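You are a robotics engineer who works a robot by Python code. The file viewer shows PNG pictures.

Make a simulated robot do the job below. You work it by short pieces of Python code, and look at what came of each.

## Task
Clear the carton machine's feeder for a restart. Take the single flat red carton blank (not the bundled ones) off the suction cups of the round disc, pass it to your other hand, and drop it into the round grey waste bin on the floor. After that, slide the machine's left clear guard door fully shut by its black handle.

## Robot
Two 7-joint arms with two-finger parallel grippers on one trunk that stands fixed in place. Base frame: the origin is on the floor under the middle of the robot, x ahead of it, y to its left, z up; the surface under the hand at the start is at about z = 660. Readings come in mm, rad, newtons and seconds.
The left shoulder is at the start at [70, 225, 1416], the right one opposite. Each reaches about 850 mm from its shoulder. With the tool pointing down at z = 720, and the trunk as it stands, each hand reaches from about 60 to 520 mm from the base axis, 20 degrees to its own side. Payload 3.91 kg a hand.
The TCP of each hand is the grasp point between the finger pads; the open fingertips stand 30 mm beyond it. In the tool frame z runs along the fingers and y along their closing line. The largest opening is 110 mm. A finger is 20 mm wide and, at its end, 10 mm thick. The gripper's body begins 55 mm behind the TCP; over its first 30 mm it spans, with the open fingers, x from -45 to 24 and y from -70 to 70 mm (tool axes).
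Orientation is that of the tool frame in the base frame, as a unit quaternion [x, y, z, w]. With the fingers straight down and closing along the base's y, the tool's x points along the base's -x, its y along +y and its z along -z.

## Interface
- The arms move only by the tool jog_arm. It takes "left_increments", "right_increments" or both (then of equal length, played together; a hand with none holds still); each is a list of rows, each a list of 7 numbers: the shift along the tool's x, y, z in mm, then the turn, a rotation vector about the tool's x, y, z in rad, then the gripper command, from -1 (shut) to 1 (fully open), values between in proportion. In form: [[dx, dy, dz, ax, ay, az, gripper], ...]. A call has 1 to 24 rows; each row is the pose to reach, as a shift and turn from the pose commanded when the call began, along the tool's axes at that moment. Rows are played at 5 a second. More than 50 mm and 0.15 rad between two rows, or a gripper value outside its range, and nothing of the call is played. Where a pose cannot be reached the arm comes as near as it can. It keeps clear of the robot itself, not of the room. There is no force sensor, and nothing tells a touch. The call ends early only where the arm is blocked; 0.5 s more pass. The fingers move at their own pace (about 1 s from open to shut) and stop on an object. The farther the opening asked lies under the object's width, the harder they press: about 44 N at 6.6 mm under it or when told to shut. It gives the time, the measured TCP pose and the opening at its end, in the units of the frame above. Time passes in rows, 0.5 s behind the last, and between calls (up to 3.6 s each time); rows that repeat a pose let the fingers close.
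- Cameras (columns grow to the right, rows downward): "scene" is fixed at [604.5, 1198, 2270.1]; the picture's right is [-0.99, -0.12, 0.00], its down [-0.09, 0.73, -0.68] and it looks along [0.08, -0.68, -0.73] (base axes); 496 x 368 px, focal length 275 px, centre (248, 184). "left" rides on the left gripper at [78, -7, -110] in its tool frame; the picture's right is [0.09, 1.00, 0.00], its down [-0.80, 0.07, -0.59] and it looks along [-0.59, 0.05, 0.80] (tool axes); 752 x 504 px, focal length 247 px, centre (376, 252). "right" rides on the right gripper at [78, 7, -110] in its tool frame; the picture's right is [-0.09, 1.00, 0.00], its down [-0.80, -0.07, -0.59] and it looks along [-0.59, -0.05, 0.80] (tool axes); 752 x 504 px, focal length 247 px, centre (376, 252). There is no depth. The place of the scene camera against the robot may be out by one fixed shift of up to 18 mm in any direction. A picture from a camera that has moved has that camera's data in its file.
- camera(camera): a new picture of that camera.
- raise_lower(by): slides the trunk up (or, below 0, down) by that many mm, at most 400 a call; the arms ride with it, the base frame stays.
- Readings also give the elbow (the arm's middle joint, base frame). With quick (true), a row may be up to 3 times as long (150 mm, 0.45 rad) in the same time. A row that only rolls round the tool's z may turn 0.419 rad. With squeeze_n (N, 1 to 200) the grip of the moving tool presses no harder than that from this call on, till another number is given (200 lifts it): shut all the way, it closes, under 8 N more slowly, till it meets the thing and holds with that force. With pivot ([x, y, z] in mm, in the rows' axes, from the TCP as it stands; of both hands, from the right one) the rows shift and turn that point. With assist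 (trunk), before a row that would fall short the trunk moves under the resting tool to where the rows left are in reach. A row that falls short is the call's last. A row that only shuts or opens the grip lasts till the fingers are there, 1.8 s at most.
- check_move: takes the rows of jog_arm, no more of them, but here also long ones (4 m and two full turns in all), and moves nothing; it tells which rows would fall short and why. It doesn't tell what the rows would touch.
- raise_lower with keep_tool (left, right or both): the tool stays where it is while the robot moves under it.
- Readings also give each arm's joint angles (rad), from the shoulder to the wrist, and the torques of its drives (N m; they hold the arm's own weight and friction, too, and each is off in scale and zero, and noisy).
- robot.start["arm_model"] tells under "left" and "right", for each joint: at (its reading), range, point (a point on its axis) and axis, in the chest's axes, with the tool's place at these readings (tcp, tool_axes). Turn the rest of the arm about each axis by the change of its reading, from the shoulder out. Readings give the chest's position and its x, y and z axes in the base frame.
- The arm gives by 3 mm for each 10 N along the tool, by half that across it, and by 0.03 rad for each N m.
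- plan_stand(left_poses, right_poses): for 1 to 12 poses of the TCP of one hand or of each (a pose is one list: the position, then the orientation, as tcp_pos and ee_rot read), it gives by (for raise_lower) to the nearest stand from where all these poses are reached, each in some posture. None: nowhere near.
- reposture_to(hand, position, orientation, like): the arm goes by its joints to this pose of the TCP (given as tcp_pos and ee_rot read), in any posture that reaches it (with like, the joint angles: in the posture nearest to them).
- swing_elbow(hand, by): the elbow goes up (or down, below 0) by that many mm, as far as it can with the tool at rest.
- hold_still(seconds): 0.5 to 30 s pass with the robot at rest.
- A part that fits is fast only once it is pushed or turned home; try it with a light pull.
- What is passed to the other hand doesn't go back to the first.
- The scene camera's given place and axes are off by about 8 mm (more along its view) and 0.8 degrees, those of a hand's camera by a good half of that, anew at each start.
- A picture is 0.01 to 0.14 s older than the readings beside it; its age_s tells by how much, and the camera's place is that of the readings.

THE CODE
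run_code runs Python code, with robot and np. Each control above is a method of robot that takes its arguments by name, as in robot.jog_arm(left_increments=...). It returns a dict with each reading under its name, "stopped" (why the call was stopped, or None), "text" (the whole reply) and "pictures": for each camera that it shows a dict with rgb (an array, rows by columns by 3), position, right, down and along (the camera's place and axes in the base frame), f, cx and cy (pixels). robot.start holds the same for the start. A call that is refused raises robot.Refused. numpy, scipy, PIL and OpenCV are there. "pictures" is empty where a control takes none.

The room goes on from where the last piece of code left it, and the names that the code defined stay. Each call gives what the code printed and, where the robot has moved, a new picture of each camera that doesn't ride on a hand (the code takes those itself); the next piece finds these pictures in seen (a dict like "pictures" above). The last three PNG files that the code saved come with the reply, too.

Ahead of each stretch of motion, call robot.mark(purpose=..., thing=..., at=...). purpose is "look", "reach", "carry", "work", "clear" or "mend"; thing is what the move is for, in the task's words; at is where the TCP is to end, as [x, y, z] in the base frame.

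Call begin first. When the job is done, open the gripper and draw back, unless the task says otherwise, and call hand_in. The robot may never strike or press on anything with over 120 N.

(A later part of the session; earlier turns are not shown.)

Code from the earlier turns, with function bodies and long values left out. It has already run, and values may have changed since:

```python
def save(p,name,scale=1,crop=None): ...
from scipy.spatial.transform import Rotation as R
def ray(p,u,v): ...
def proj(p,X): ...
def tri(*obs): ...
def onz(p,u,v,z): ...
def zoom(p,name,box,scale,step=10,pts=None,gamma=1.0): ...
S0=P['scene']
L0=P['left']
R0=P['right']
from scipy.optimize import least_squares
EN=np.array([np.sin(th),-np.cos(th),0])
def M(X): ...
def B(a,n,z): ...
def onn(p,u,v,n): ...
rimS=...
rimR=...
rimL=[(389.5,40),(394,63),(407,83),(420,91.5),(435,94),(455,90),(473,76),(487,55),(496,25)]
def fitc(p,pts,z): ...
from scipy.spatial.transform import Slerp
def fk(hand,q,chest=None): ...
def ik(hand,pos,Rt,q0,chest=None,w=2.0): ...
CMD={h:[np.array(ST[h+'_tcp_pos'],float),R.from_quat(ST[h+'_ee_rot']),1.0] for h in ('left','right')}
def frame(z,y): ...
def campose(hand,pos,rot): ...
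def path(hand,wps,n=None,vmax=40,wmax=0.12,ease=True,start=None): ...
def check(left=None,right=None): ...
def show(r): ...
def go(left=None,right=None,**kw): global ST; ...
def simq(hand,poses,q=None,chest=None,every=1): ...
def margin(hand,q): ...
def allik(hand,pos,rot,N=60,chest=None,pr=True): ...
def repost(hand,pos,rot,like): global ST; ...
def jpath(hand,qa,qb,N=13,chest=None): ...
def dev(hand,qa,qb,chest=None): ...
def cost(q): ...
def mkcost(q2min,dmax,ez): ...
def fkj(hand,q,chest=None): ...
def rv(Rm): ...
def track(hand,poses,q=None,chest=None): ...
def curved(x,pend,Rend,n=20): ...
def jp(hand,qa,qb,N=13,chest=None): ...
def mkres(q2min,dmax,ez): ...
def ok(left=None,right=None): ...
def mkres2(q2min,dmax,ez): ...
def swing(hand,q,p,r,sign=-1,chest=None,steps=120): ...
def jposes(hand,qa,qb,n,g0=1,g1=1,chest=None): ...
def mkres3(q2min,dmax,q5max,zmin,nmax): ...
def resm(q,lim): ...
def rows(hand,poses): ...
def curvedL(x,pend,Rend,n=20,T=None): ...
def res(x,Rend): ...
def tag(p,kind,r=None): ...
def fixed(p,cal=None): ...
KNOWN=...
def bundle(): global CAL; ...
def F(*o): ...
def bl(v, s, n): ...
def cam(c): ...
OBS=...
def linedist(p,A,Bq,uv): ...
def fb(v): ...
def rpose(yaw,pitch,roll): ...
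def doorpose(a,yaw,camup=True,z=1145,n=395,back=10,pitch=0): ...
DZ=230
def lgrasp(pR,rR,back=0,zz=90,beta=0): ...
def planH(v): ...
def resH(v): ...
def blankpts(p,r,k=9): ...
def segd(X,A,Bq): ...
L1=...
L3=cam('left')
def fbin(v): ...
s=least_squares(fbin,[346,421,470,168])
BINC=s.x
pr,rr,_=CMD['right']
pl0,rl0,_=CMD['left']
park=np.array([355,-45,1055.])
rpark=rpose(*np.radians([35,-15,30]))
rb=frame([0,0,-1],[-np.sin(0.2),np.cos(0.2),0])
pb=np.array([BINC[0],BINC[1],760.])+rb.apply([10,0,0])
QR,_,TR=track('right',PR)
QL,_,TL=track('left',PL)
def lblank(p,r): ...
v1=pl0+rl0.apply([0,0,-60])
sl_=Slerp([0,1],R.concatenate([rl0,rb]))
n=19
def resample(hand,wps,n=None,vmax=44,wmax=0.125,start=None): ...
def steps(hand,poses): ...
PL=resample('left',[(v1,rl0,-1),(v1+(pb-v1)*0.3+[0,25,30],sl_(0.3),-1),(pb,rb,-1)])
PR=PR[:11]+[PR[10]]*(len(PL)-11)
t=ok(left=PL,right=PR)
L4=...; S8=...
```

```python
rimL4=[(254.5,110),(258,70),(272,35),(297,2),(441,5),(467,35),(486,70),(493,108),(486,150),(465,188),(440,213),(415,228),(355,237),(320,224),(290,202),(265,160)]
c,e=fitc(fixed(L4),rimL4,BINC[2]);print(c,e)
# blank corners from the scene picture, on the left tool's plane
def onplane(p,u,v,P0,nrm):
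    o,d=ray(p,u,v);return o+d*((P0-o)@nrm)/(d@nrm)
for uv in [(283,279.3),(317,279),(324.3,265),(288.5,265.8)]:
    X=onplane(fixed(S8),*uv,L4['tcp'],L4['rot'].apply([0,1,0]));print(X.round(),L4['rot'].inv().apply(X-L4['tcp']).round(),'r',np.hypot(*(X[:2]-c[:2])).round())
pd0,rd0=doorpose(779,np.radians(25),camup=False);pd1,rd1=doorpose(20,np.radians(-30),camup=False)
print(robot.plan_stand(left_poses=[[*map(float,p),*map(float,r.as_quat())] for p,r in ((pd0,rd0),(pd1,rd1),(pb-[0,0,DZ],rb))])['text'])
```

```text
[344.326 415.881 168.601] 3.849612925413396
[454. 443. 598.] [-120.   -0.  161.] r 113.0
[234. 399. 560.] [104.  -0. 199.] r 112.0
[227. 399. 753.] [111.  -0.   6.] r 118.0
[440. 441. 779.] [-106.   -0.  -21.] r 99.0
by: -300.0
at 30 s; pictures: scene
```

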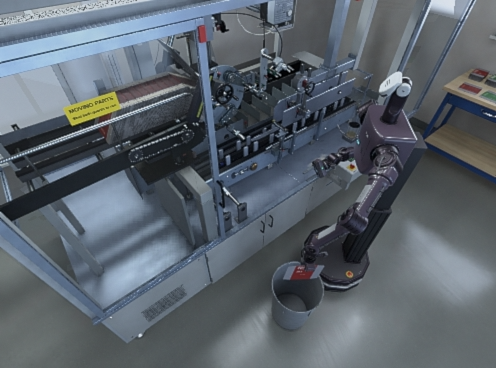

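```python
def ps(poses): return robot.plan_stand(left_poses=[[*map(float,p),*map(float,r.as_quat())] for p,r in poses])['text']
print('start25',ps([(pd0,rd0)]),'start35',ps([doorpose(779,np.radians(35),camup=False)]),'end',ps([(pd1,rd1)]),'bin',ps([(pb-[0,0,DZ],rb)]))
for dz in (230,265,300):
    ch=np.array([4,1,1417.-dz])
    pth=path('left',[(pb-[0,0,dz-130],rb,0),(np.array([520,380,900.]),frame([0.7,0,-0.7],[0,1,0]),0),doorpose(779,np.radians(28),False,back=120)+(0,),doorpose(779,np.radians(28),False)+(0,)],n=16,ease=False,start=(pb-[0,0,dz],rb,0))
    pth+=[doorpose(a,np.radians(np.interp(a,[0,779],[-30,28])),False)+(0,) for a in np.linspace(740,0,12)]
    Q,E,PT=track('left',pth,chest=ch)
    print(dz,E.max())
    for (p,r,g),q,pt in list(zip(pth,Q,PT))[3::3]: print('  ',M(p).round(),q.round(2),pt[3].round(),pt[5].round())
```

```text
start25 by: -200.0 start35 by: -200.0 end by: -100.0 bin by: -300.0
230 0.14389479798800436
   [548. -39. 733.] [ 1.32  1.5  -2.03  1.9  -0.68 -0.32  1.99] [ 106.  525. 1168.] [319. 410. 919.]
   [616.  63. 858.] [ 1.47  1.55 -1.89  2.02 -0.56 -0.42  1.85] [  92.  527. 1177.] [ 368.  387. 1010.]
   [ 665.  155. 1000.] [ 1.59  1.52 -1.77  2.   -0.36 -0.35  1.72] [ 105.  525. 1183.] [ 418.  378. 1095.]
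   [ 706.  252. 1133.] [ 1.63  1.3  -1.71  1.78 -0.05 -0.22  1.61] [ 167.  511. 1189.] [ 496.  366. 1157.]
   [ 774.  386. 1145.] [ 1.55  0.79 -1.7   1.12  0.13 -0.04  1.62] [ 295.  425. 1181.] [ 640.  328. 1145.]
   [ 603.  385. 1145.] [ 1.58  0.98 -1.72  1.7   0.14 -0.19  1.56] [ 251.  466. 1185.] [ 535.  247. 1145.]
   [ 404.  385. 1145.] [ 1.57  0.96 -1.74  2.1   0.17 -0.34  1.49] [ 256.  462. 1184.] [ 424.  146. 1145.]
   [ 204.  385. 1145.] [ 1.54  0.65 -1.74  2.27  0.21 -0.55  1.42] [ 319.  394. 1176.] [ 322.   36. 1145.]
   [   5.  386. 1145.] [ 1.5   0.12 -1.71  2.15  0.2  -0.7   1.39] [ 368.  244. 1163.] [ 227.  -87. 1145.]
265 0.15606013932063958
   [547. -39. 708.] [ 1.34  1.52 -2.02  1.93 -0.71 -0.32  1.99] [ 100.  526. 1135.] [318. 411. 893.]
   [611.  56. 844.] [ 1.52  1.6  -1.85  2.07 -0.68 -0.4   1.9 ] [  80.  527. 1145.] [363. 389. 999.]
   [662. 148. 990.] [ 1.64  1.54 -1.72  2.03 -0.51 -0.34  1.78] [  98.  526. 1150.] [ 413.  379. 1090.]
   [ 704.  249. 1131.] [ 1.69  1.32 -1.66  1.79 -0.18 -0.22  1.66] [ 163.  512. 1161.] [ 492.  367. 1158.]
   [ 774.  386. 1145.] [ 1.61  0.79 -1.66  1.13  0.05 -0.04  1.62] [ 293.  427. 1158.] [ 640.  328. 1145.]
   [ 603.  385. 1145.] [ 1.63  0.99 -1.67  1.71  0.05 -0.19  1.6 ] [ 249.  467. 1160.] [ 535.  247. 1145.]
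   [ 404.  385. 1145.] [ 1.63  0.97 -1.67  2.11  0.05 -0.35  1.58] [ 254.  464. 1161.] [ 424.  146. 1145.]
   [ 204.  385. 1145.] [ 1.62  0.66 -1.66  2.28  0.07 -0.56  1.57] [ 317.  396. 1164.] [ 322.   36. 1145.]
   [   5.  386. 1145.] [ 1.61  0.12 -1.63  2.16  0.06 -0.72  1.58] [ 369.  244. 1163.] [ 227.  -87. 1145.]
300 0.17124740020058257
   [547. -40. 682.] [ 1.36  1.54 -2.01  1.95 -0.75 -0.31  2.  ] [  94.  526. 1102.] [318. 411. 867.]
   [607.  49. 829.] [ 1.56  1.63 -1.81  2.1  -0.8  -0.37  1.94] [  71.  528. 1111.] [358. 390. 986.]
   [659. 141. 980.] [ 1.7   1.55 -1.67  2.05 -0.65 -0.33  1.84] [  95.  526. 1118.] [ 408.  379. 1083.]
   [ 702.  245. 1128.] [ 1.75  1.32 -1.6   1.79 -0.3  -0.21  1.7 ] [ 162.  512. 1132.] [ 488.  367. 1157.]
   [ 774.  386. 1145.] [ 1.66  0.79 -1.63  1.12 -0.03 -0.03  1.62] [ 293.  427. 1135.] [ 640.  328. 1145.]
   [ 603.  385. 1145.] [ 1.67  0.99 -1.62  1.7  -0.05 -0.18  1.63] [ 249.  467. 1134.] [ 535.  247. 1145.]
   [ 404.  385. 1145.] [ 1.69  0.97 -1.6   2.11 -0.06 -0.34  1.67] [ 253.  464. 1138.] [ 424.  146. 1145.]
   [ 204.  385. 1145.] [ 1.7   0.66 -1.57  2.27 -0.08 -0.55  1.73] [ 315.  396. 1150.] [ 322.   36. 1145.]
   [   5.  386. 1145.] [ 1.72  0.13 -1.54  2.15 -0.09 -0.71  1.77] [ 365.  246. 1163.] [ 227.  -87. 1145.]
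at 30 s; pictures: scene
```

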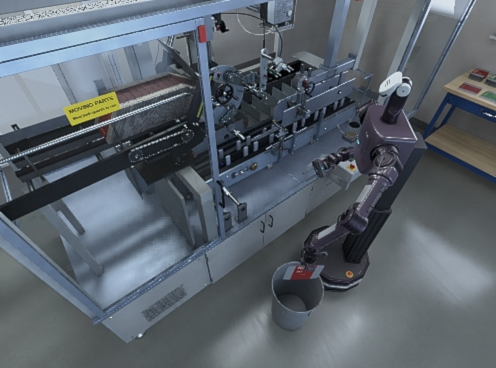

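```python
robot.mark(purpose='carry',thing='single flat red carton blank (into the round grey waste bin)',at=[float(v) for v in pb-[0,0,DZ]])
ST=robot.raise_lower(by=-DZ)
for h in CMD: CMD[h][0]=CMD[h][0]-np.array([0,0,DZ])
show(ST)
L5=cam('left');save(L5,'l.png',2)
S9=cam('scene');zoom(S9,'s1.png',(220,120,420,340),5,10,gamma=0.8)
R7=cam('right');save(R7,'r.png',2)
```

```text
left tcp [335.0, 419.5, 531.0] M [533.4 -61.1 531. ] gap 0.1 q [0.894, 0.911, -2.105, 1.166, -0.431, -0.028, 2.131] elbow [218.5, 452.8, 1053.1] err [-0.4  1.2  1. ] 0.003
   torques [9.51, 6.94, 2.55, -1.93, 0.01, 0.13, -0.25]
right tcp [352.3, -43.3, 825.7] M [219.2 279.2 825.7] gap 44.3 q [-0.801, 0.066, -0.164, 2.166, -0.415, -0.105, 1.939] elbow [-130.4, -242.5, 962.0] err [-2.7  1.7  0.7] 0.003
   torques [0.2, -2.04, -0.43, 8.58, -0.15, 1.24, -0.38]
stopped None clock 33.4 chest [0.8, 1.8, 1186.3]
at 33 s; pictures: scene, l.png, s1.png, r.png
```

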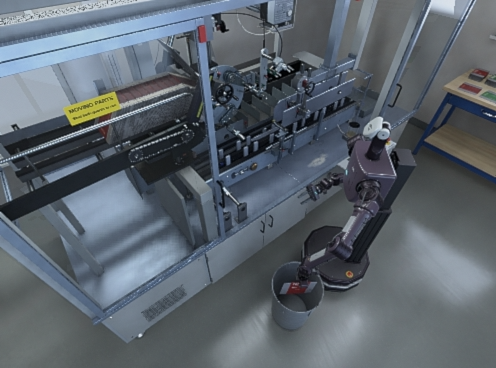

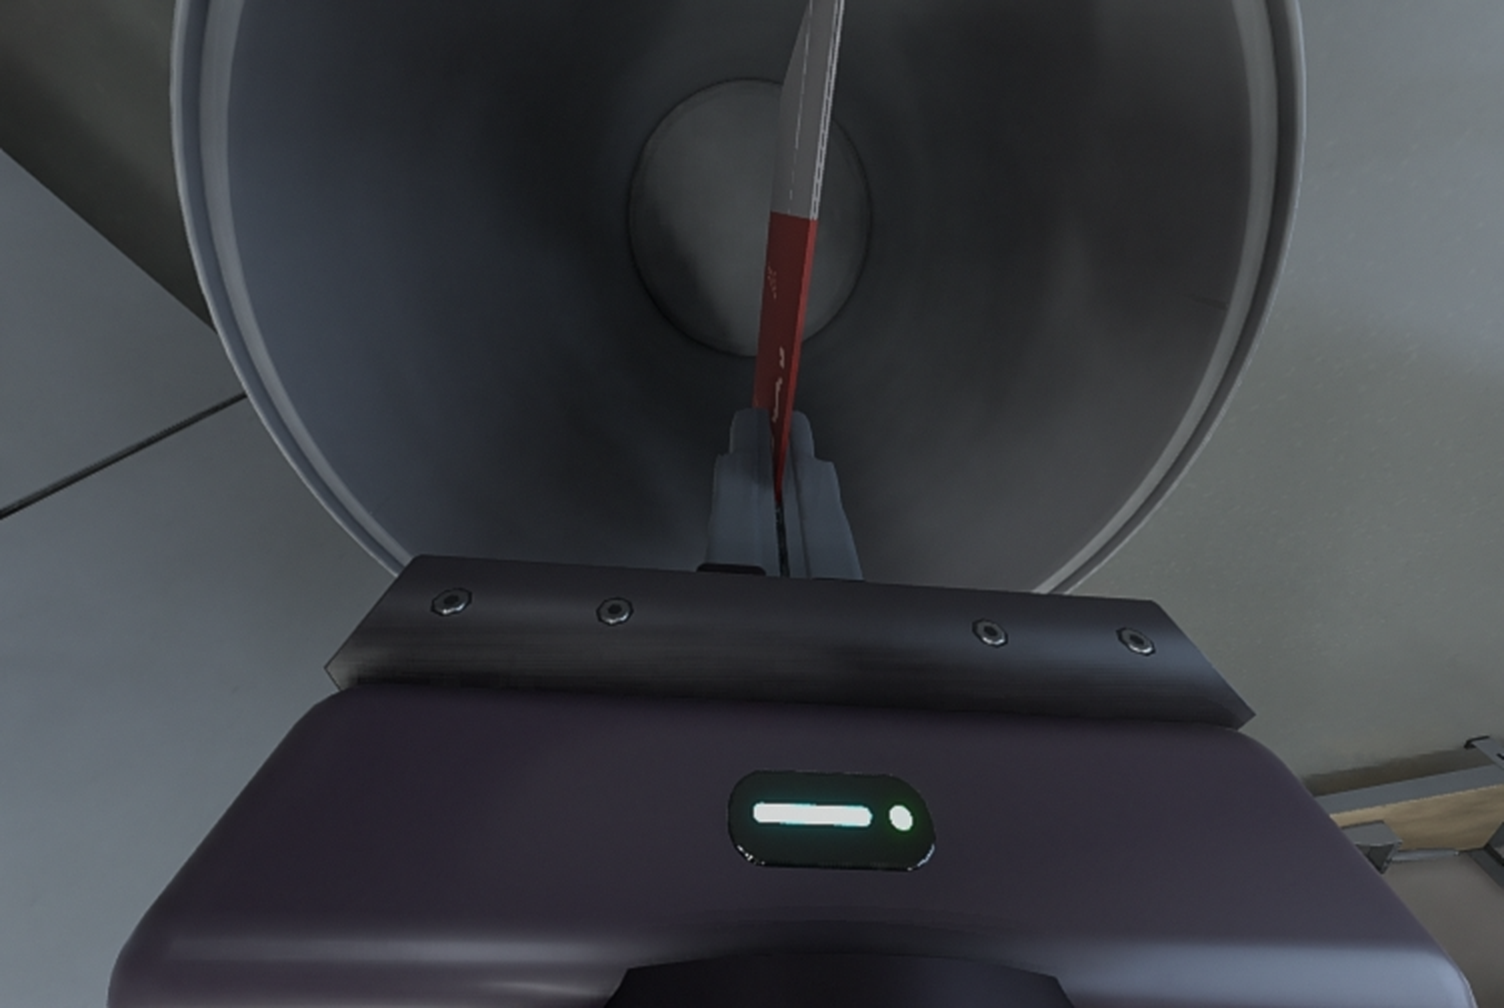

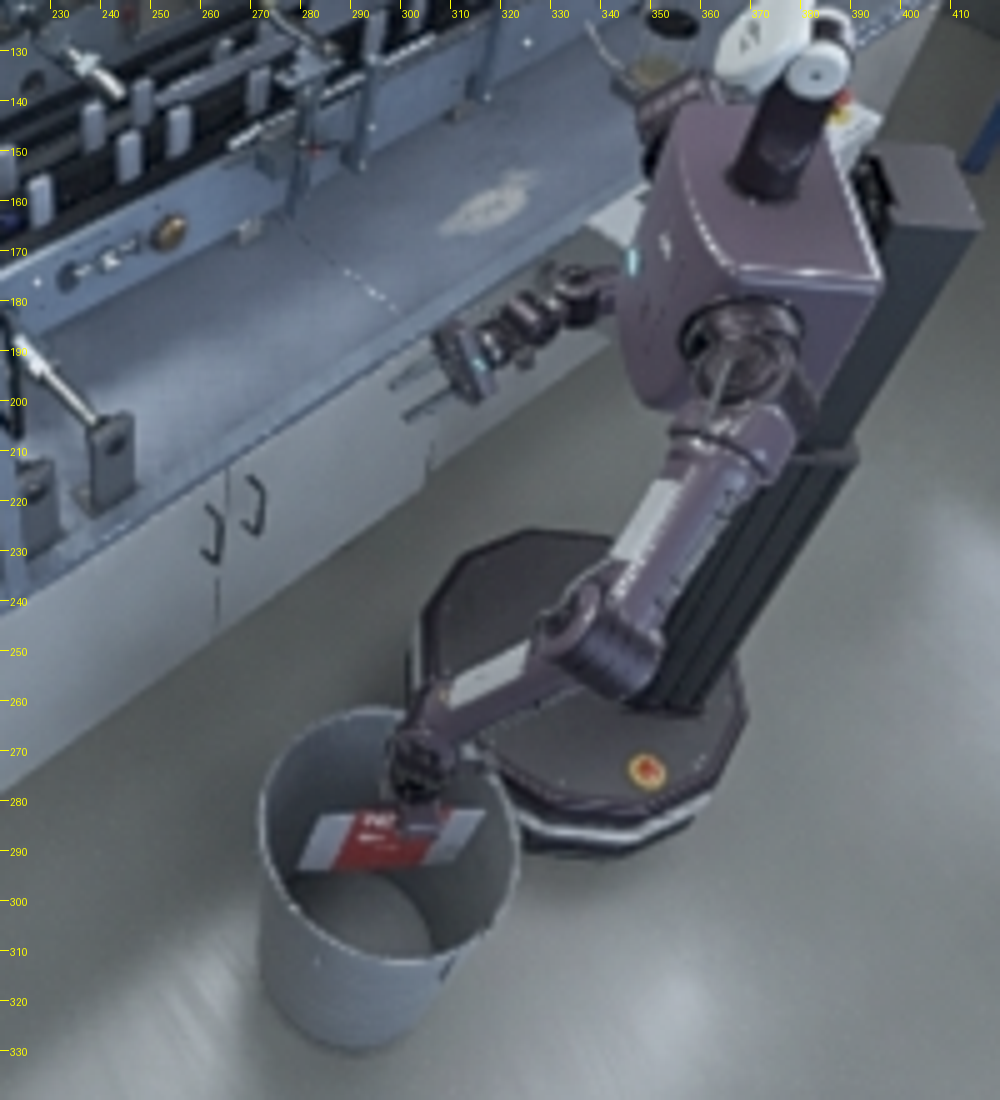

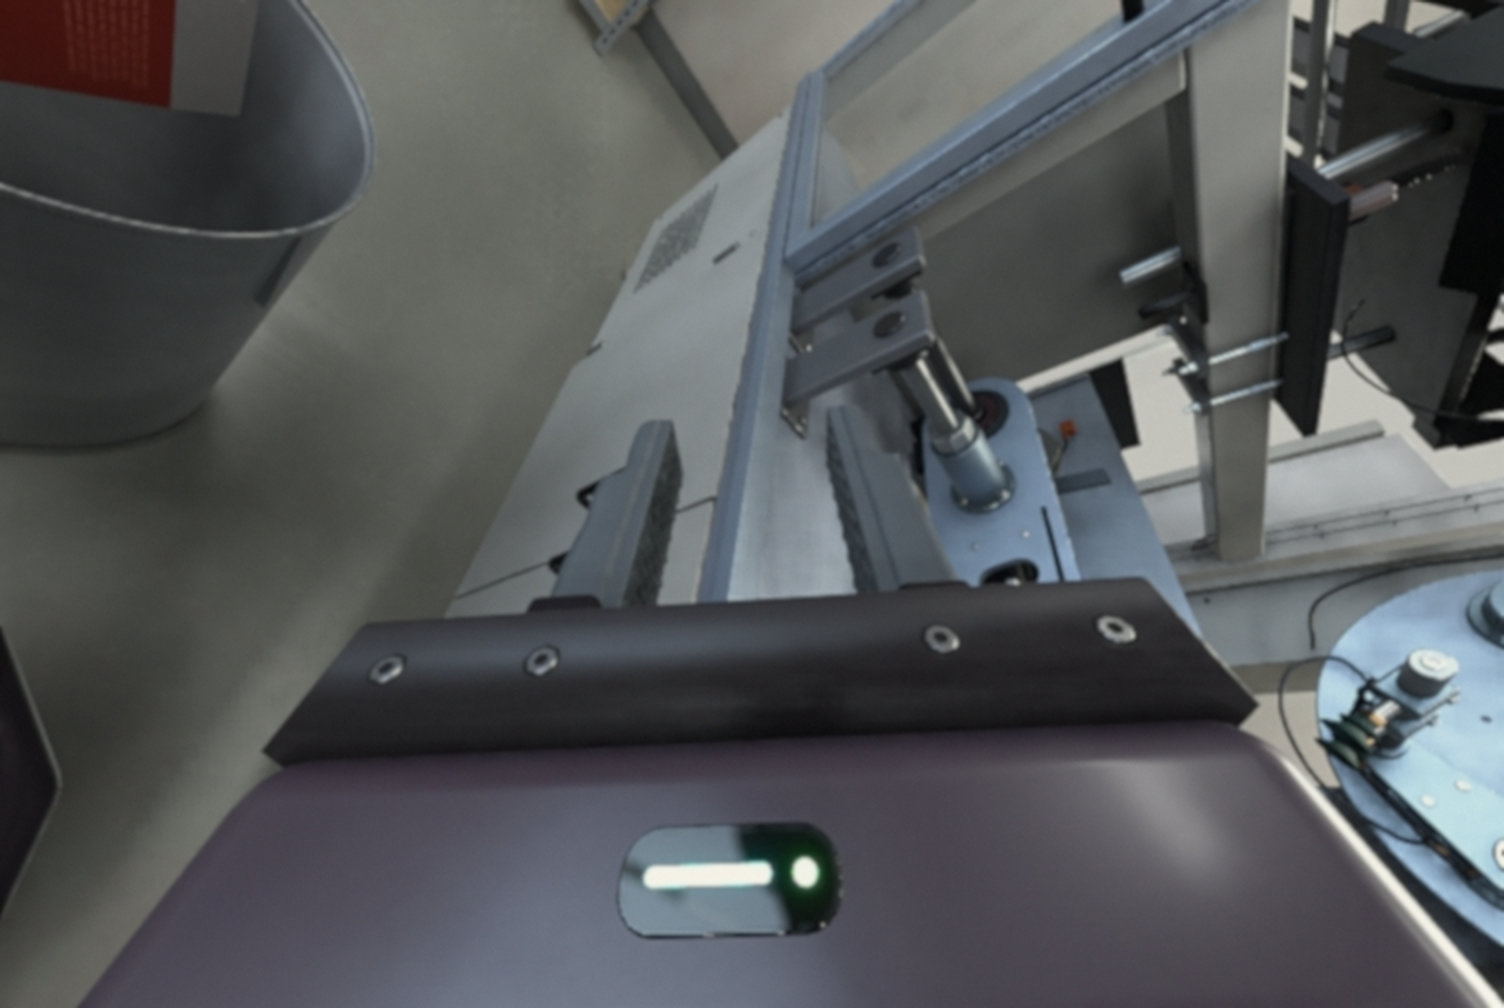

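```python
p,r,g=CMD['left']
robot.mark(purpose='clear',thing='single flat red carton blank (drop it into the bin)',at=[float(v) for v in p])
go(left=[(p,r,-0.1)])
L6=cam('left');save(L6,'l.png',2)
S10=cam('scene');zoom(S10,'s1.png',(340,40,460,170),8,10,gamma=0.8)
```

```text
left tcp [334.0, 420.5, 528.7] M [533.4 -62.6 528.7] gap 49.9 q [0.892, 0.909, -2.103, 1.159, -0.433, -0.021, 2.129] elbow [216.5, 449.3, 1056.2] err [-1.4  2.2 -1.3] 0.007
   torques [9.6, 7.16, 1.82, -1.58, -0.12, 0.05, -0.3]
right tcp [352.5, -43.3, 825.4] M [219.4 279.3 825.4] gap 44.3 q [-0.799, 0.066, -0.164, 2.164, -0.415, -0.105, 1.937] elbow [-130.4, -242.5, 962.0] err [-2.5  1.7  0.4] 0.003
   torques [-0.24, -1.43, -0.47, 8.67, -0.18, 1.13, -0.33]
stopped None clock 34.6 chest [0.8, 1.7, 1186.3]
at 35 s; pictures: scene, l.png, s1.png
```

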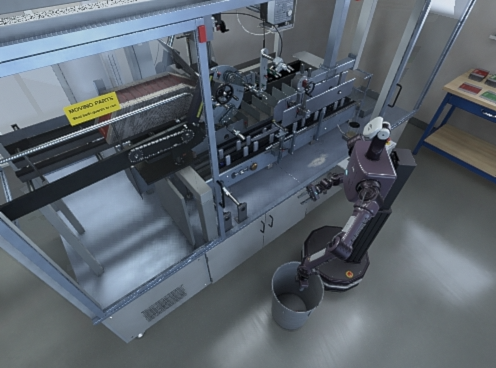

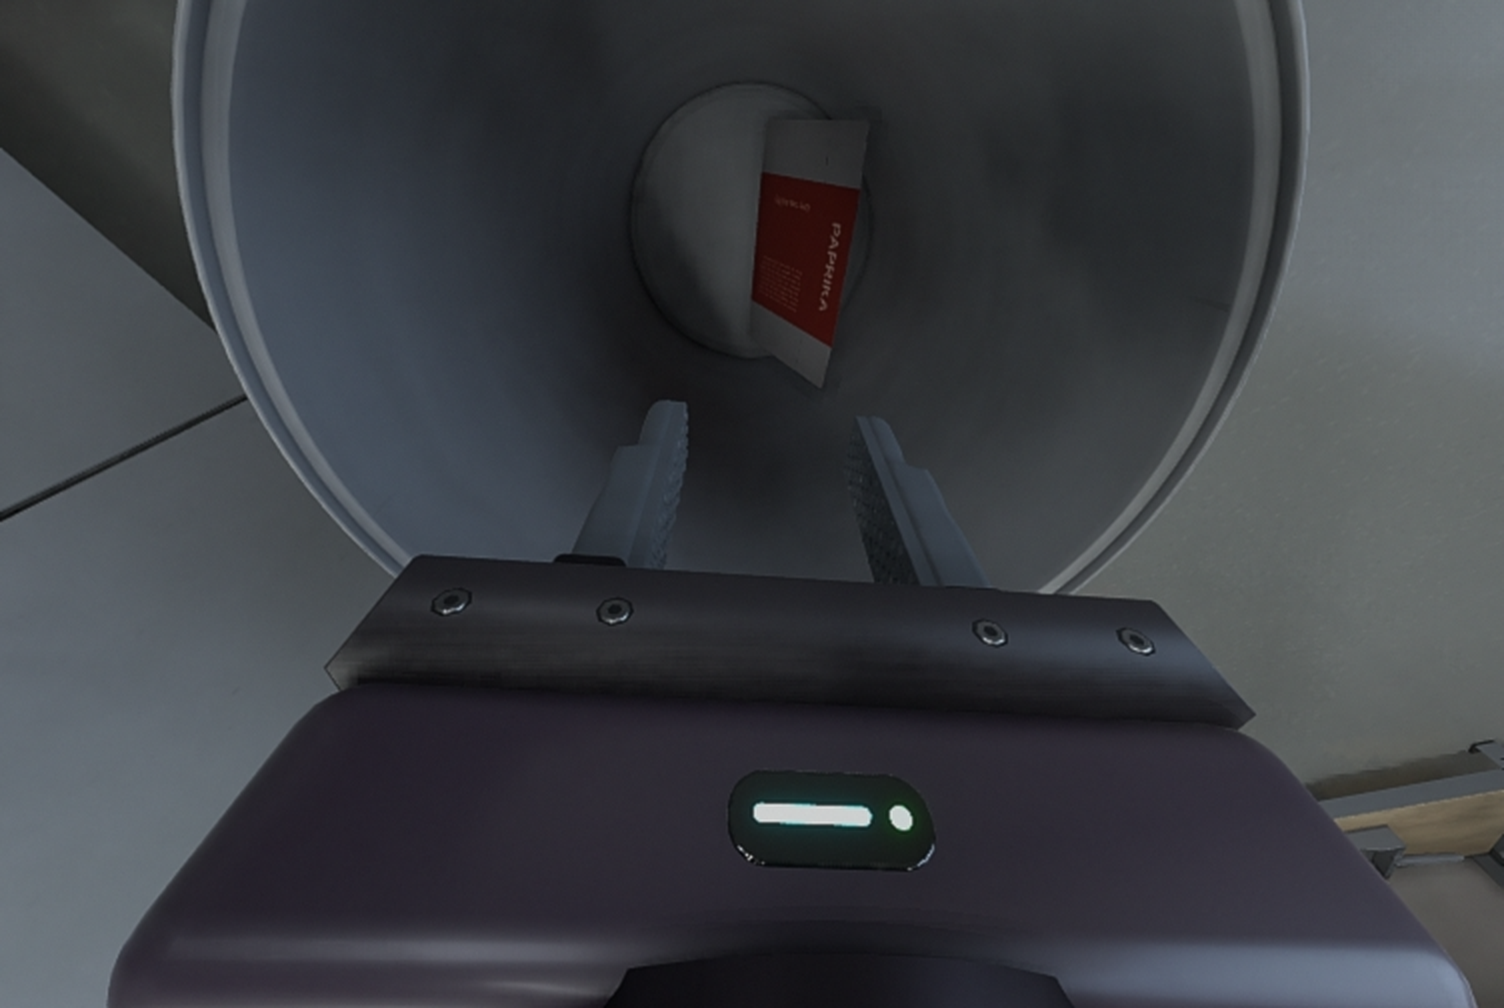

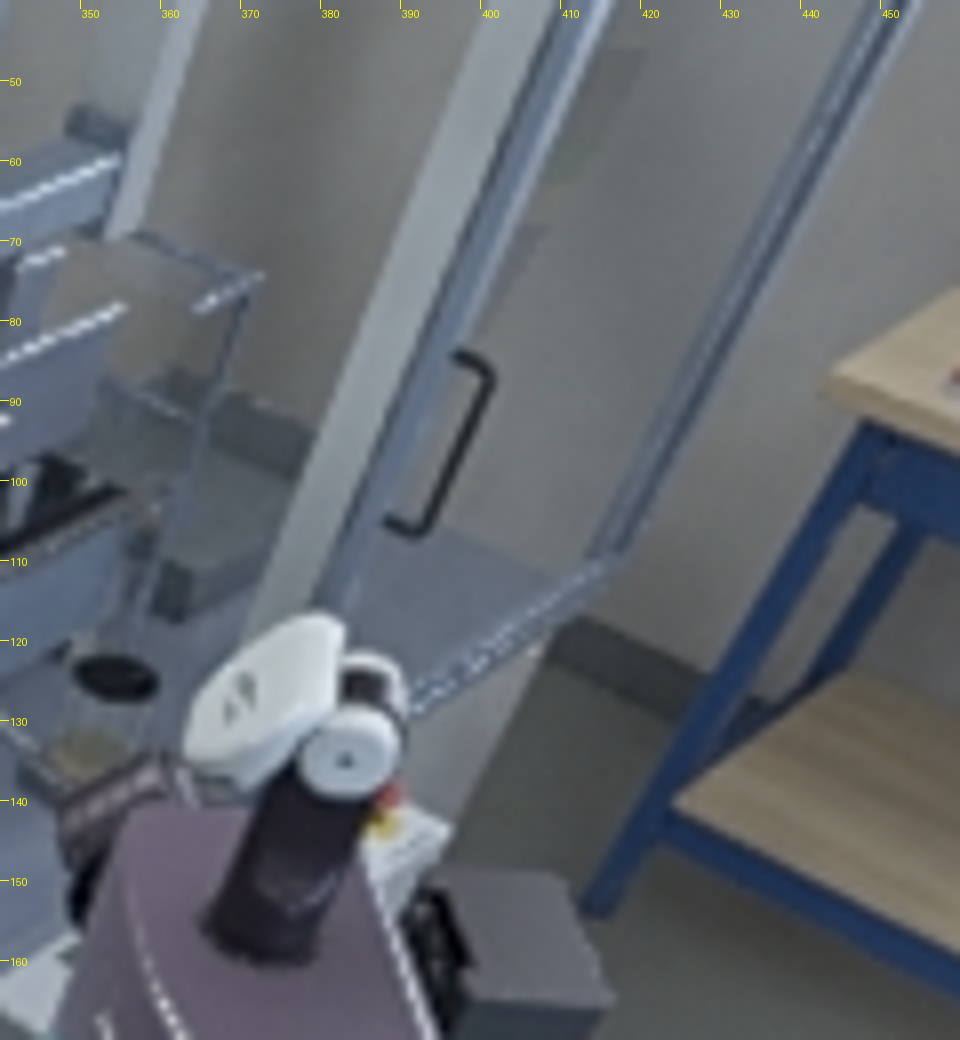

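```python
fS=fixed(S10)
for nm,uv,n in (('rh top',(401.3,86.5),395),('rh low',(392.5,106.7),395),('rfoot',(388.3,105),445),('rstile L',(381,108),447),('switch',(357.5,0.5),440),('switch',(357.5,0.5),430),('lred',(202,33),440),('lred bottom',(203,42),440),('l door end',(94,323),447),('l stile bottom',(225.5,237),447),('r door end',(417,109),447)):
    print(nm,M(onn(fS,*uv,n)).round())
pp_,rp_=doorpose(779,np.radians(25),False,back=115)
p0_,r0_,_=CMD['left'];sl_=Slerp([0,1],R.concatenate([r0_,rp_]))
PL=resample('left',[(p0_+[20,-5,110],sl_(0.12),-0.1),(np.array([560,355,930.]),sl_(0.62),-0.1),(pp_,rp_,-0.1)])
Q,E,PT=track('left',PL)
for (p,r,g),q,pt in list(zip(PL,Q,PT))[::2]: print(p.round(),M(p).round(),q.round(2),pt[3].round())
t=ok(left=PL);print(steps('left',PL),t)
if t.startswith('every'):
    robot.mark(purpose='reach',thing="black handle of the left clear guard door",at=[float(v) for v in pp_])
    go(left=PL)
    L7=cam('left');save(L7,'l.png',2)
    S11=cam('scene');zoom(S11,'s1.png',(190,150,300,260),9,10,gamma=0.8)
```

```text
rh top [-907.  395. 1223.]
rh low [-908.  395. 1047.]
rfoot [-940.  445. 1027.]
rstile L [-828.  447. 1040.]
switch [ -87.  440. 1902.]
switch [ -72.  430. 1906.]
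lred [ 771.  440. 1935.]
lred bottom [ 771.  440. 1907.]
l door end [1626.  447.  661.]
l stile bottom [757. 447. 657.]
r door end [-1694.   447.   698.]
[337. 418. 547.] [534. -59. 547.] [ 0.93  0.96 -2.1   1.24 -0.44 -0.07  2.12] [ 209.  463. 1067.]
[351. 414. 623.] [541. -46. 623.] [ 1.09  1.21 -2.1   1.57 -0.43 -0.2   2.02] [ 169.  502. 1120.]
[382. 406. 703.] [557. -19. 703.] [ 1.22  1.43 -2.06  1.82 -0.4  -0.28  1.88] [ 118.  522. 1156.]
[429. 393. 773.] [581.  24. 773.] [ 1.31  1.53 -1.99  1.94 -0.36 -0.29  1.79] [  91.  527. 1170.]
[484. 377. 838.] [609.  74. 838.] [ 1.38  1.55 -1.93  1.98 -0.32 -0.28  1.74] [  88.  527. 1174.]
[538. 361. 902.] [636. 124. 902.] [ 1.44  1.52 -1.86  1.96 -0.26 -0.26  1.71] [  98.  526. 1175.]
[589. 347. 970.] [662. 170. 970.] [ 1.49  1.47 -1.81  1.92 -0.17 -0.22  1.66] [ 115.  524. 1177.]
[ 640.  332. 1038.] [ 688.  216. 1038.] [ 1.53  1.38 -1.77  1.82 -0.06 -0.17  1.62] [ 143.  518. 1178.]
[ 692.  318. 1105.] [ 714.  263. 1105.] [ 1.55  1.25 -1.72  1.67  0.06 -0.1   1.59] [ 180.  506. 1181.]
[ 723.  309. 1145.] [ 730.  291. 1145.] [ 1.56  1.15 -1.7   1.54  0.13 -0.04  1.57] [ 207.  493. 1182.]
(np.float64(43.0), np.float64(0.103), 19) every row is in reach
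left tcp [722.3, 310.3, 1143.3] M [ 730.9  289.4 1143.3] gap 49.9 q [1.525, 1.176, -1.651, 1.569, 0.122, -0.038, 1.555] elbow [204.1, 494.0, 1180.0] err [-0.6  1.3 -1.7] 0.005
   torques [14.62, 1.74, 9.2, -1.28, 2.01, 0.13, -0.26]
right tcp [351.3, -44.2, 824.1] M [217.9 279.1 824.1] gap 44.3 q [-0.801, 0.066, -0.164, 2.159, -0.415, -0.099, 1.936] elbow [-130.4, -240.9, 966.7] err [-3.7  0.8 -0.9] 0.003
   torques [0.28, -1.69, -0.62, 9.21, -0.18, 1.15, -0.32]
stopped None clock 39.0 chest [3.1, 1.6, 1188.8]
at 39 s; pictures: scene, l.png, s1.png
```

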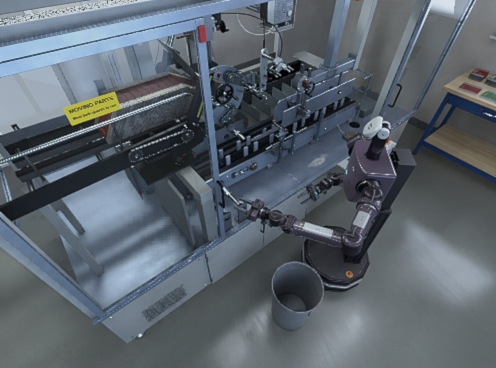

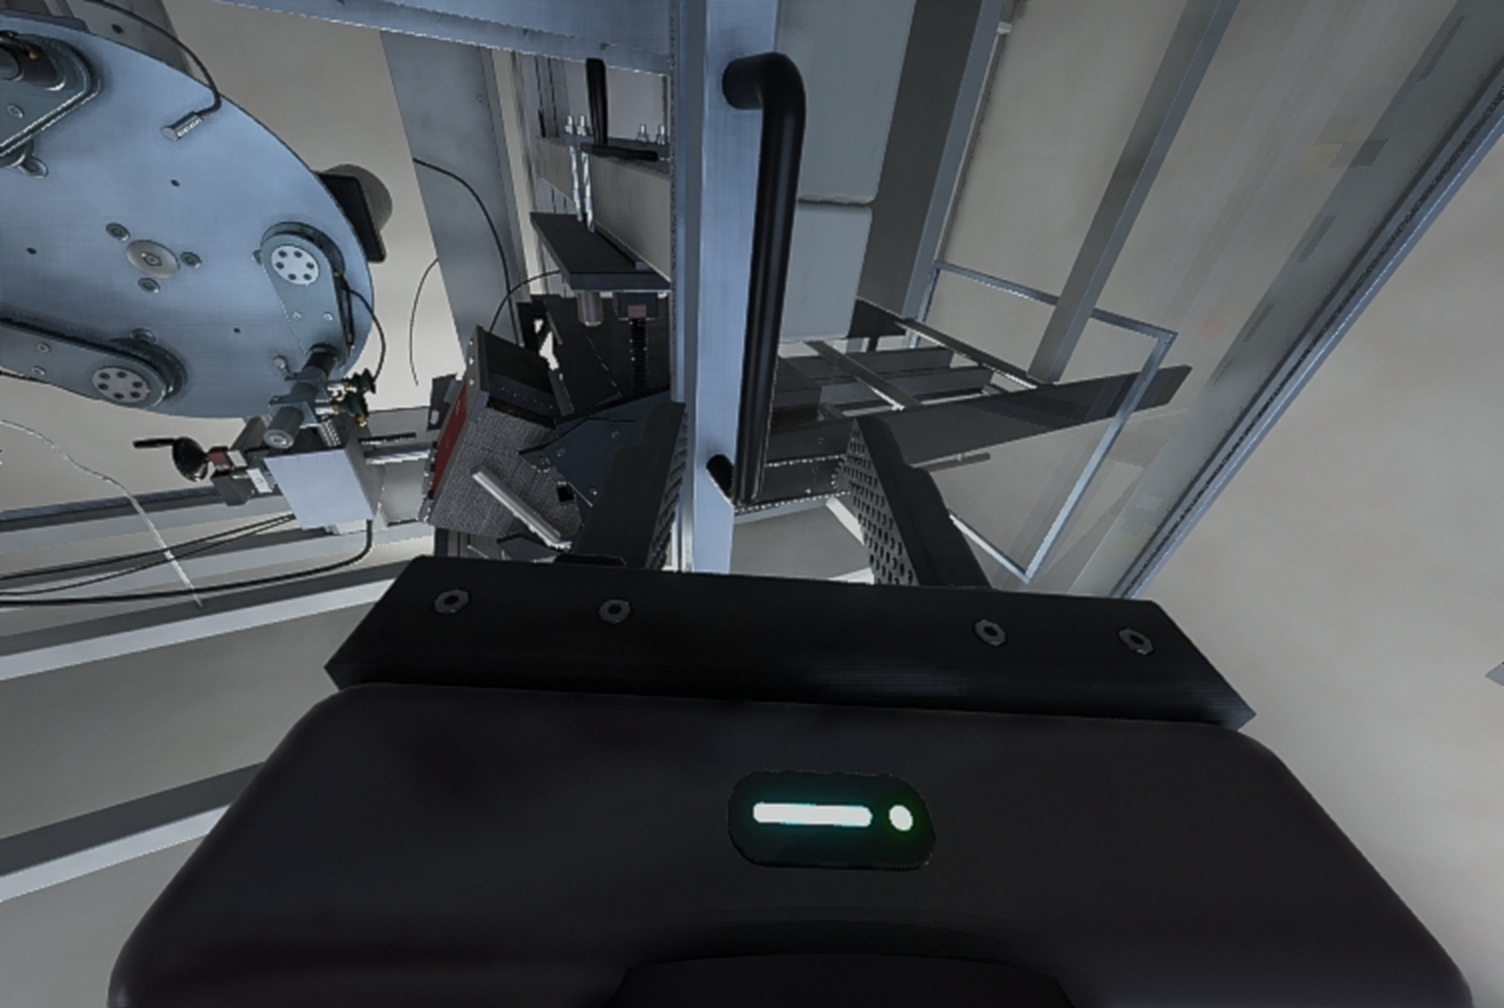

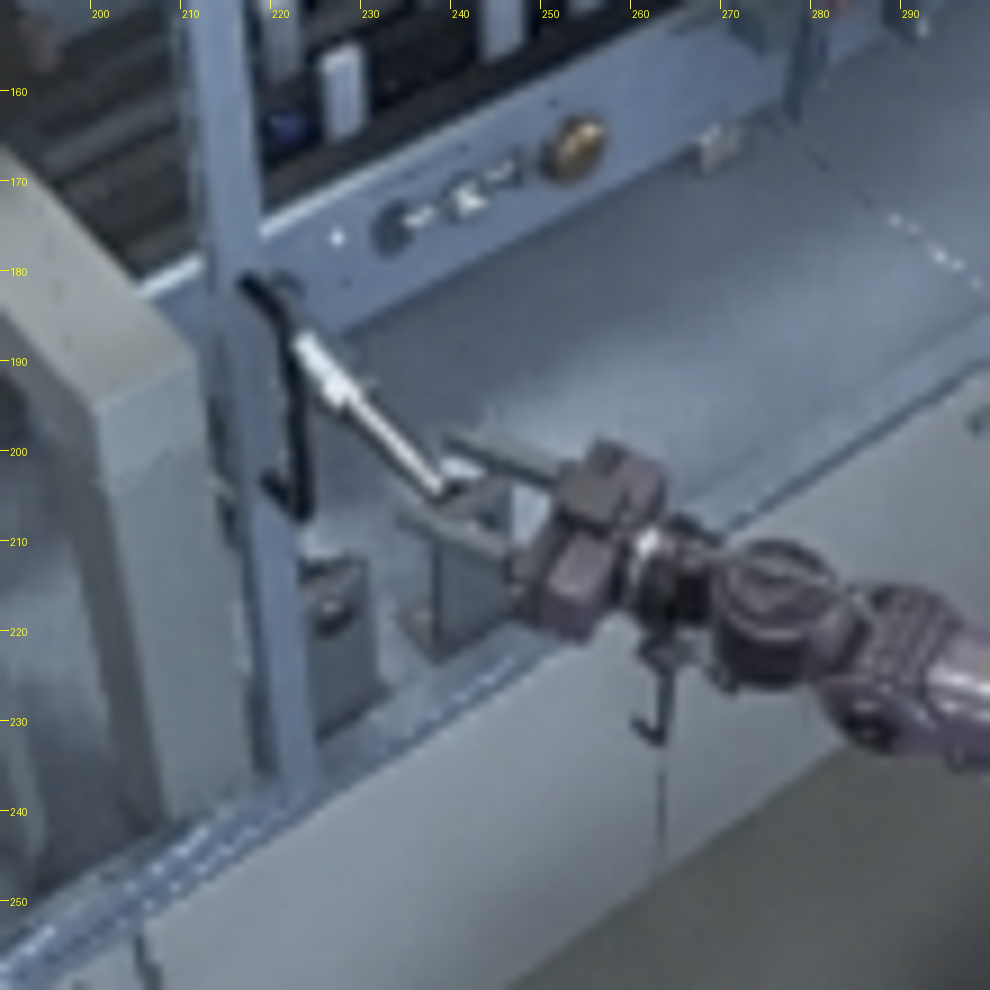

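```python
zoom(L7,'l1.png',(320,0,450,290),4.8,10,gamma=0.7)
OBS[0].append((L7,390.5,38));OBS[1].append((L7,374,247))
OBS.append([(S0,219.5,203.2),(L0,373,268),(L7,368,41.5)]);OBS.append([(S0,217.2,181),(L7,358,231.5)])
OBS[11].append((L7,87.5,91.5));OBS[18].append((L7,16,125.5));OBS[19].append((L7,75,129.5))
for i in (11,18,19): print(i,proj(fixed(L7),F(*OBS[i][:-1])[0]),OBS[i][-1][1:])
```

```text
11 [84.553 98.784] (87.5, 91.5)
18 [ 13.905 133.633] (16, 125.5)
19 [ 69.824 140.044] (75, 129.5)
at 39 s; pictures: l1.png
```

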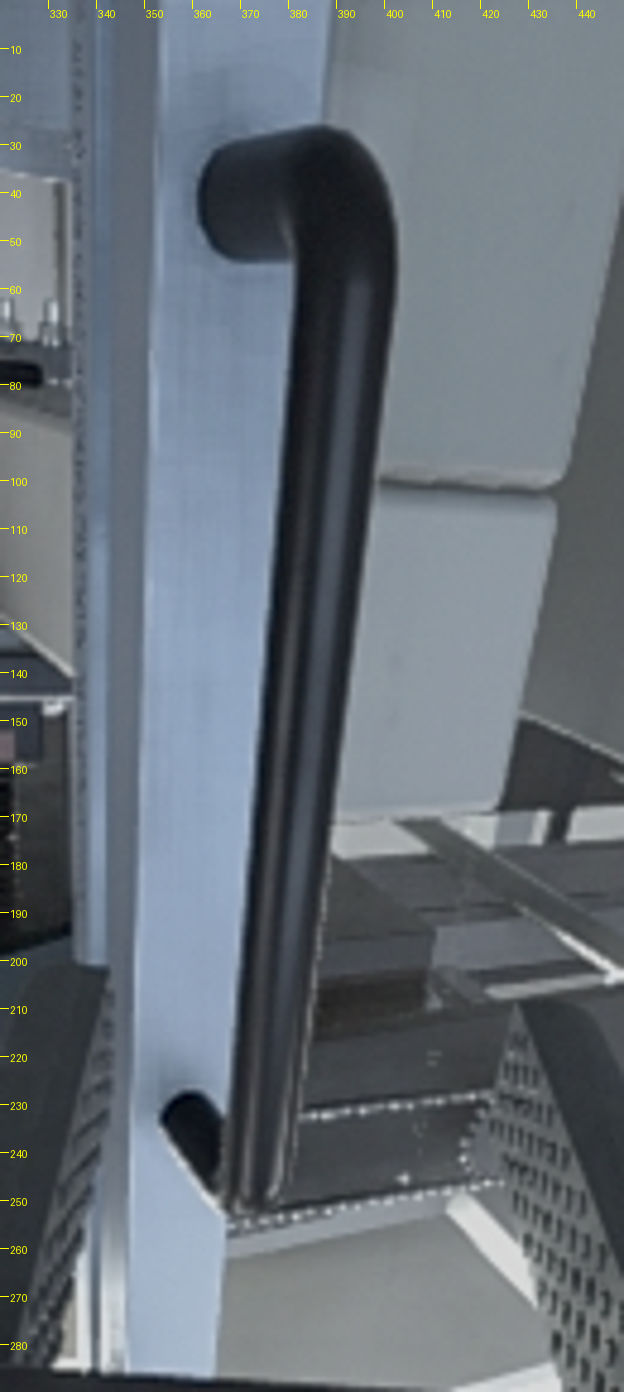

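```python
OBS[19].append((L1,285,196.5));OBS[6].append((L1,340,39.5));OBS[7].append((L1,356,118));OBS[10].append((L1,224.5,59));OBS[3].append((L1,663.5,120));OBS[4].append((L1,731,110));OBS[4].append((L4,199,161))
OBS[16].append((L1,612.5,232));OBS[17].append((L1,620,300));OBS[9].append((L1,239.5,87));OBS[11].append((L1,314,208.5));OBS[18].append((L1,279,164.5))
KNOWN+=[(L3,385.5,205.5,L3['tcp']+L3['rot'].apply([9,0,29])),(L3,390.5,287,L3['tcp']+L3['rot'].apply([10,0,-40]))][:1]
KNOWN+=[(S11,239,197.8,L7['tcp']+L7['rot'].apply([0,-29,30])),(S11,234.3,207.2,L7['tcp']+L7['rot'].apply([0,29,30]))]
X=bundle()
for i,(o,x) in enumerate(zip(OBS,X)): print(i,M(x).round(1),[np.linalg.norm(proj(fixed(p),x)-[u,v]).round(1) for p,u,v in o])
print([(proj(fixed(p),x)-[u,v]).round(1) for p,u,v,x in KNOWN])
```

```text
cal [[ 6.576  6.691  7.248  0.     0.011  0.002]
 [-5.168  0.629  3.735  0.007 -0.002  0.   ]
 [-1.514 -1.315  5.742 -0.     0.006 -0.   ]] rms 0.7722745522631409 max 5.072582461143256
0 [ 778.3  396.5 1048.9] [np.float64(0.2), np.float64(0.2), np.float64(1.3), np.float64(0.2)]
1 [ 781.3  395.9 1225.1] [np.float64(1.1), np.float64(1.3), np.float64(0.9)]
2 [257.1 758.4 789.6] [np.float64(0.2), np.float64(0.4), np.float64(0.8)]
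3 [399.2 443.8 627.4] [np.float64(0.0), np.float64(0.7), np.float64(0.2)]
4 [400.6 441.3 153.8] [np.float64(0.9), np.float64(1.0), np.float64(0.2), np.float64(0.8)]
5 [ 321.4  802.4 1063.8] [np.float64(0.4), np.float64(0.2)]
6 [  -6.1  852.2 1046.2] [np.float64(0.3), np.float64(0.3), np.float64(0.2), np.float64(0.7)]
7 [  66.  1109.8  917. ] [np.float64(0.2), np.float64(0.6), np.float64(0.4), np.float64(0.2), np.float64(0.5)]
8 [ 269.  1102.2  873.2] [np.float64(0.1), np.float64(1.0), np.float64(0.7)]
9 [ 137.1  796.4 1312.7] [np.float64(0.4), np.float64(0.5), np.float64(0.3), np.float64(0.2)]
10 [ -78.2 1045.5 1302.5] [np.float64(0.5), np.float64(0.2), np.float64(0.4), np.float64(0.5)]
11 [ 357.  1095.9 1165.4] [np.float64(0.9), np.float64(1.1), np.float64(0.7), np.float64(0.7), np.float64(0.2)]
12 [ 375.1 1088.1 1117.1] [np.float64(0.1), np.float64(0.1)]
13 [ 269.9 1044.9 1078.3] [np.float64(0.0), np.float64(0.0)]
14 [ 284.  1044.2 1106.1] [np.float64(0.1), np.float64(0.1)]
15 [ 38.7 680.2 893.1] [np.float64(1.7), np.float64(0.7), np.float64(0.6)]
16 [577.9 479.6 788.6] [np.float64(0.3), np.float64(0.3), np.float64(0.3)]
17 [711.4 480.5 791.4] [np.float64(0.3), np.float64(0.8), np.float64(0.3)]
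18 [ 205.5 1097.  1238.5] [np.float64(0.6), np.float64(0.5), np.float64(0.4), np.float64(2.0)]
19 [ 302.8 1089.9 1245.8] [np.float64(1.7), np.float64(1.9), np.float64(0.6), np.float64(0.1)]
20 [ 189.1 1034.6 1331.4] [np.float64(0.3), np.float64(0.3)]
21 [ -50.1  825.6 1451. ] [np.float64(4.1), np.float64(0.8)]
22 [ 777.4  434.2 1049.3] [np.float64(0.5), np.float64(1.0), np.float64(0.1)]
23 [ 778.6  435.4 1228.6] [np.float64(0.1), np.float64(0.0)]
[array([0.7, 0.6]), array([1. , 0.1]), array([-1.2, -0.7]), array([0.1, 0.1]), array([0.4, 0.6]), array([-0.1, -1.1])]
at 39 s; pictures: none, as the robot has not moved
```

```python
HA,HN,HZ=779.5,396.0,1143.
def dp(a,yaw,back=10): return doorpose(a,np.radians(yaw),False,z=HZ,n=HN,back=back)
print('bar in left tool frame',L7['rot'].inv().apply(B(HA,HN,HZ)-L7['tcp']))
for yend in (-30,-38,-45):
    pth=[dp(HA,25)+(0,)]+[dp(a,np.interp(a,[-60,HA],[yend,25]))+(-1,) for a in np.linspace(730,-90,20)]
    print(yend,ok(left=pth)[:300])
    Q,E,PT=track('left',pth);print(Q[-1].round(2),PT[-1][3].round())
pts=[B(a,n,z) for a in (-150,-64,0,100) for n,z in ((440,660),)]
zoom(fixed(R0),'r1.png',(300,0,520,160),6,20,pts=pts)
zoom(fixed(S11),'s1.png',(280,130,380,210),12,10,pts=pts,gamma=0.8)
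zoom(fixed(S11),'s2.png',(170,0,390,60),7,10,gamma=0.8)
```

```text
bar in left tool frame [  0.034  -0.578 117.133]
-30 left hand would fall short: row 21 (row 21: the arm would meet the robot's body; short by 33.0 mm and 0.017 rad; the last pose is in reach with the trunk moved by -200.0 mm; with assist the robot looks for a place from which the rows are in reach)
[ 1.4  -0.18 -1.71  2.    0.25 -0.86  1.28] [ 355.  153. 1138.]
-38 every row is in reach
[ 1.43 -0.12 -1.69  1.99  0.16 -0.65  1.36] [ 360.  172. 1146.]
-45 every row is in reach
[ 1.46 -0.08 -1.68  1.96  0.12 -0.47  1.41] [ 363.  184. 1153.]
at 39 s; pictures: scene, r1.png, s1.png, s2.png
```

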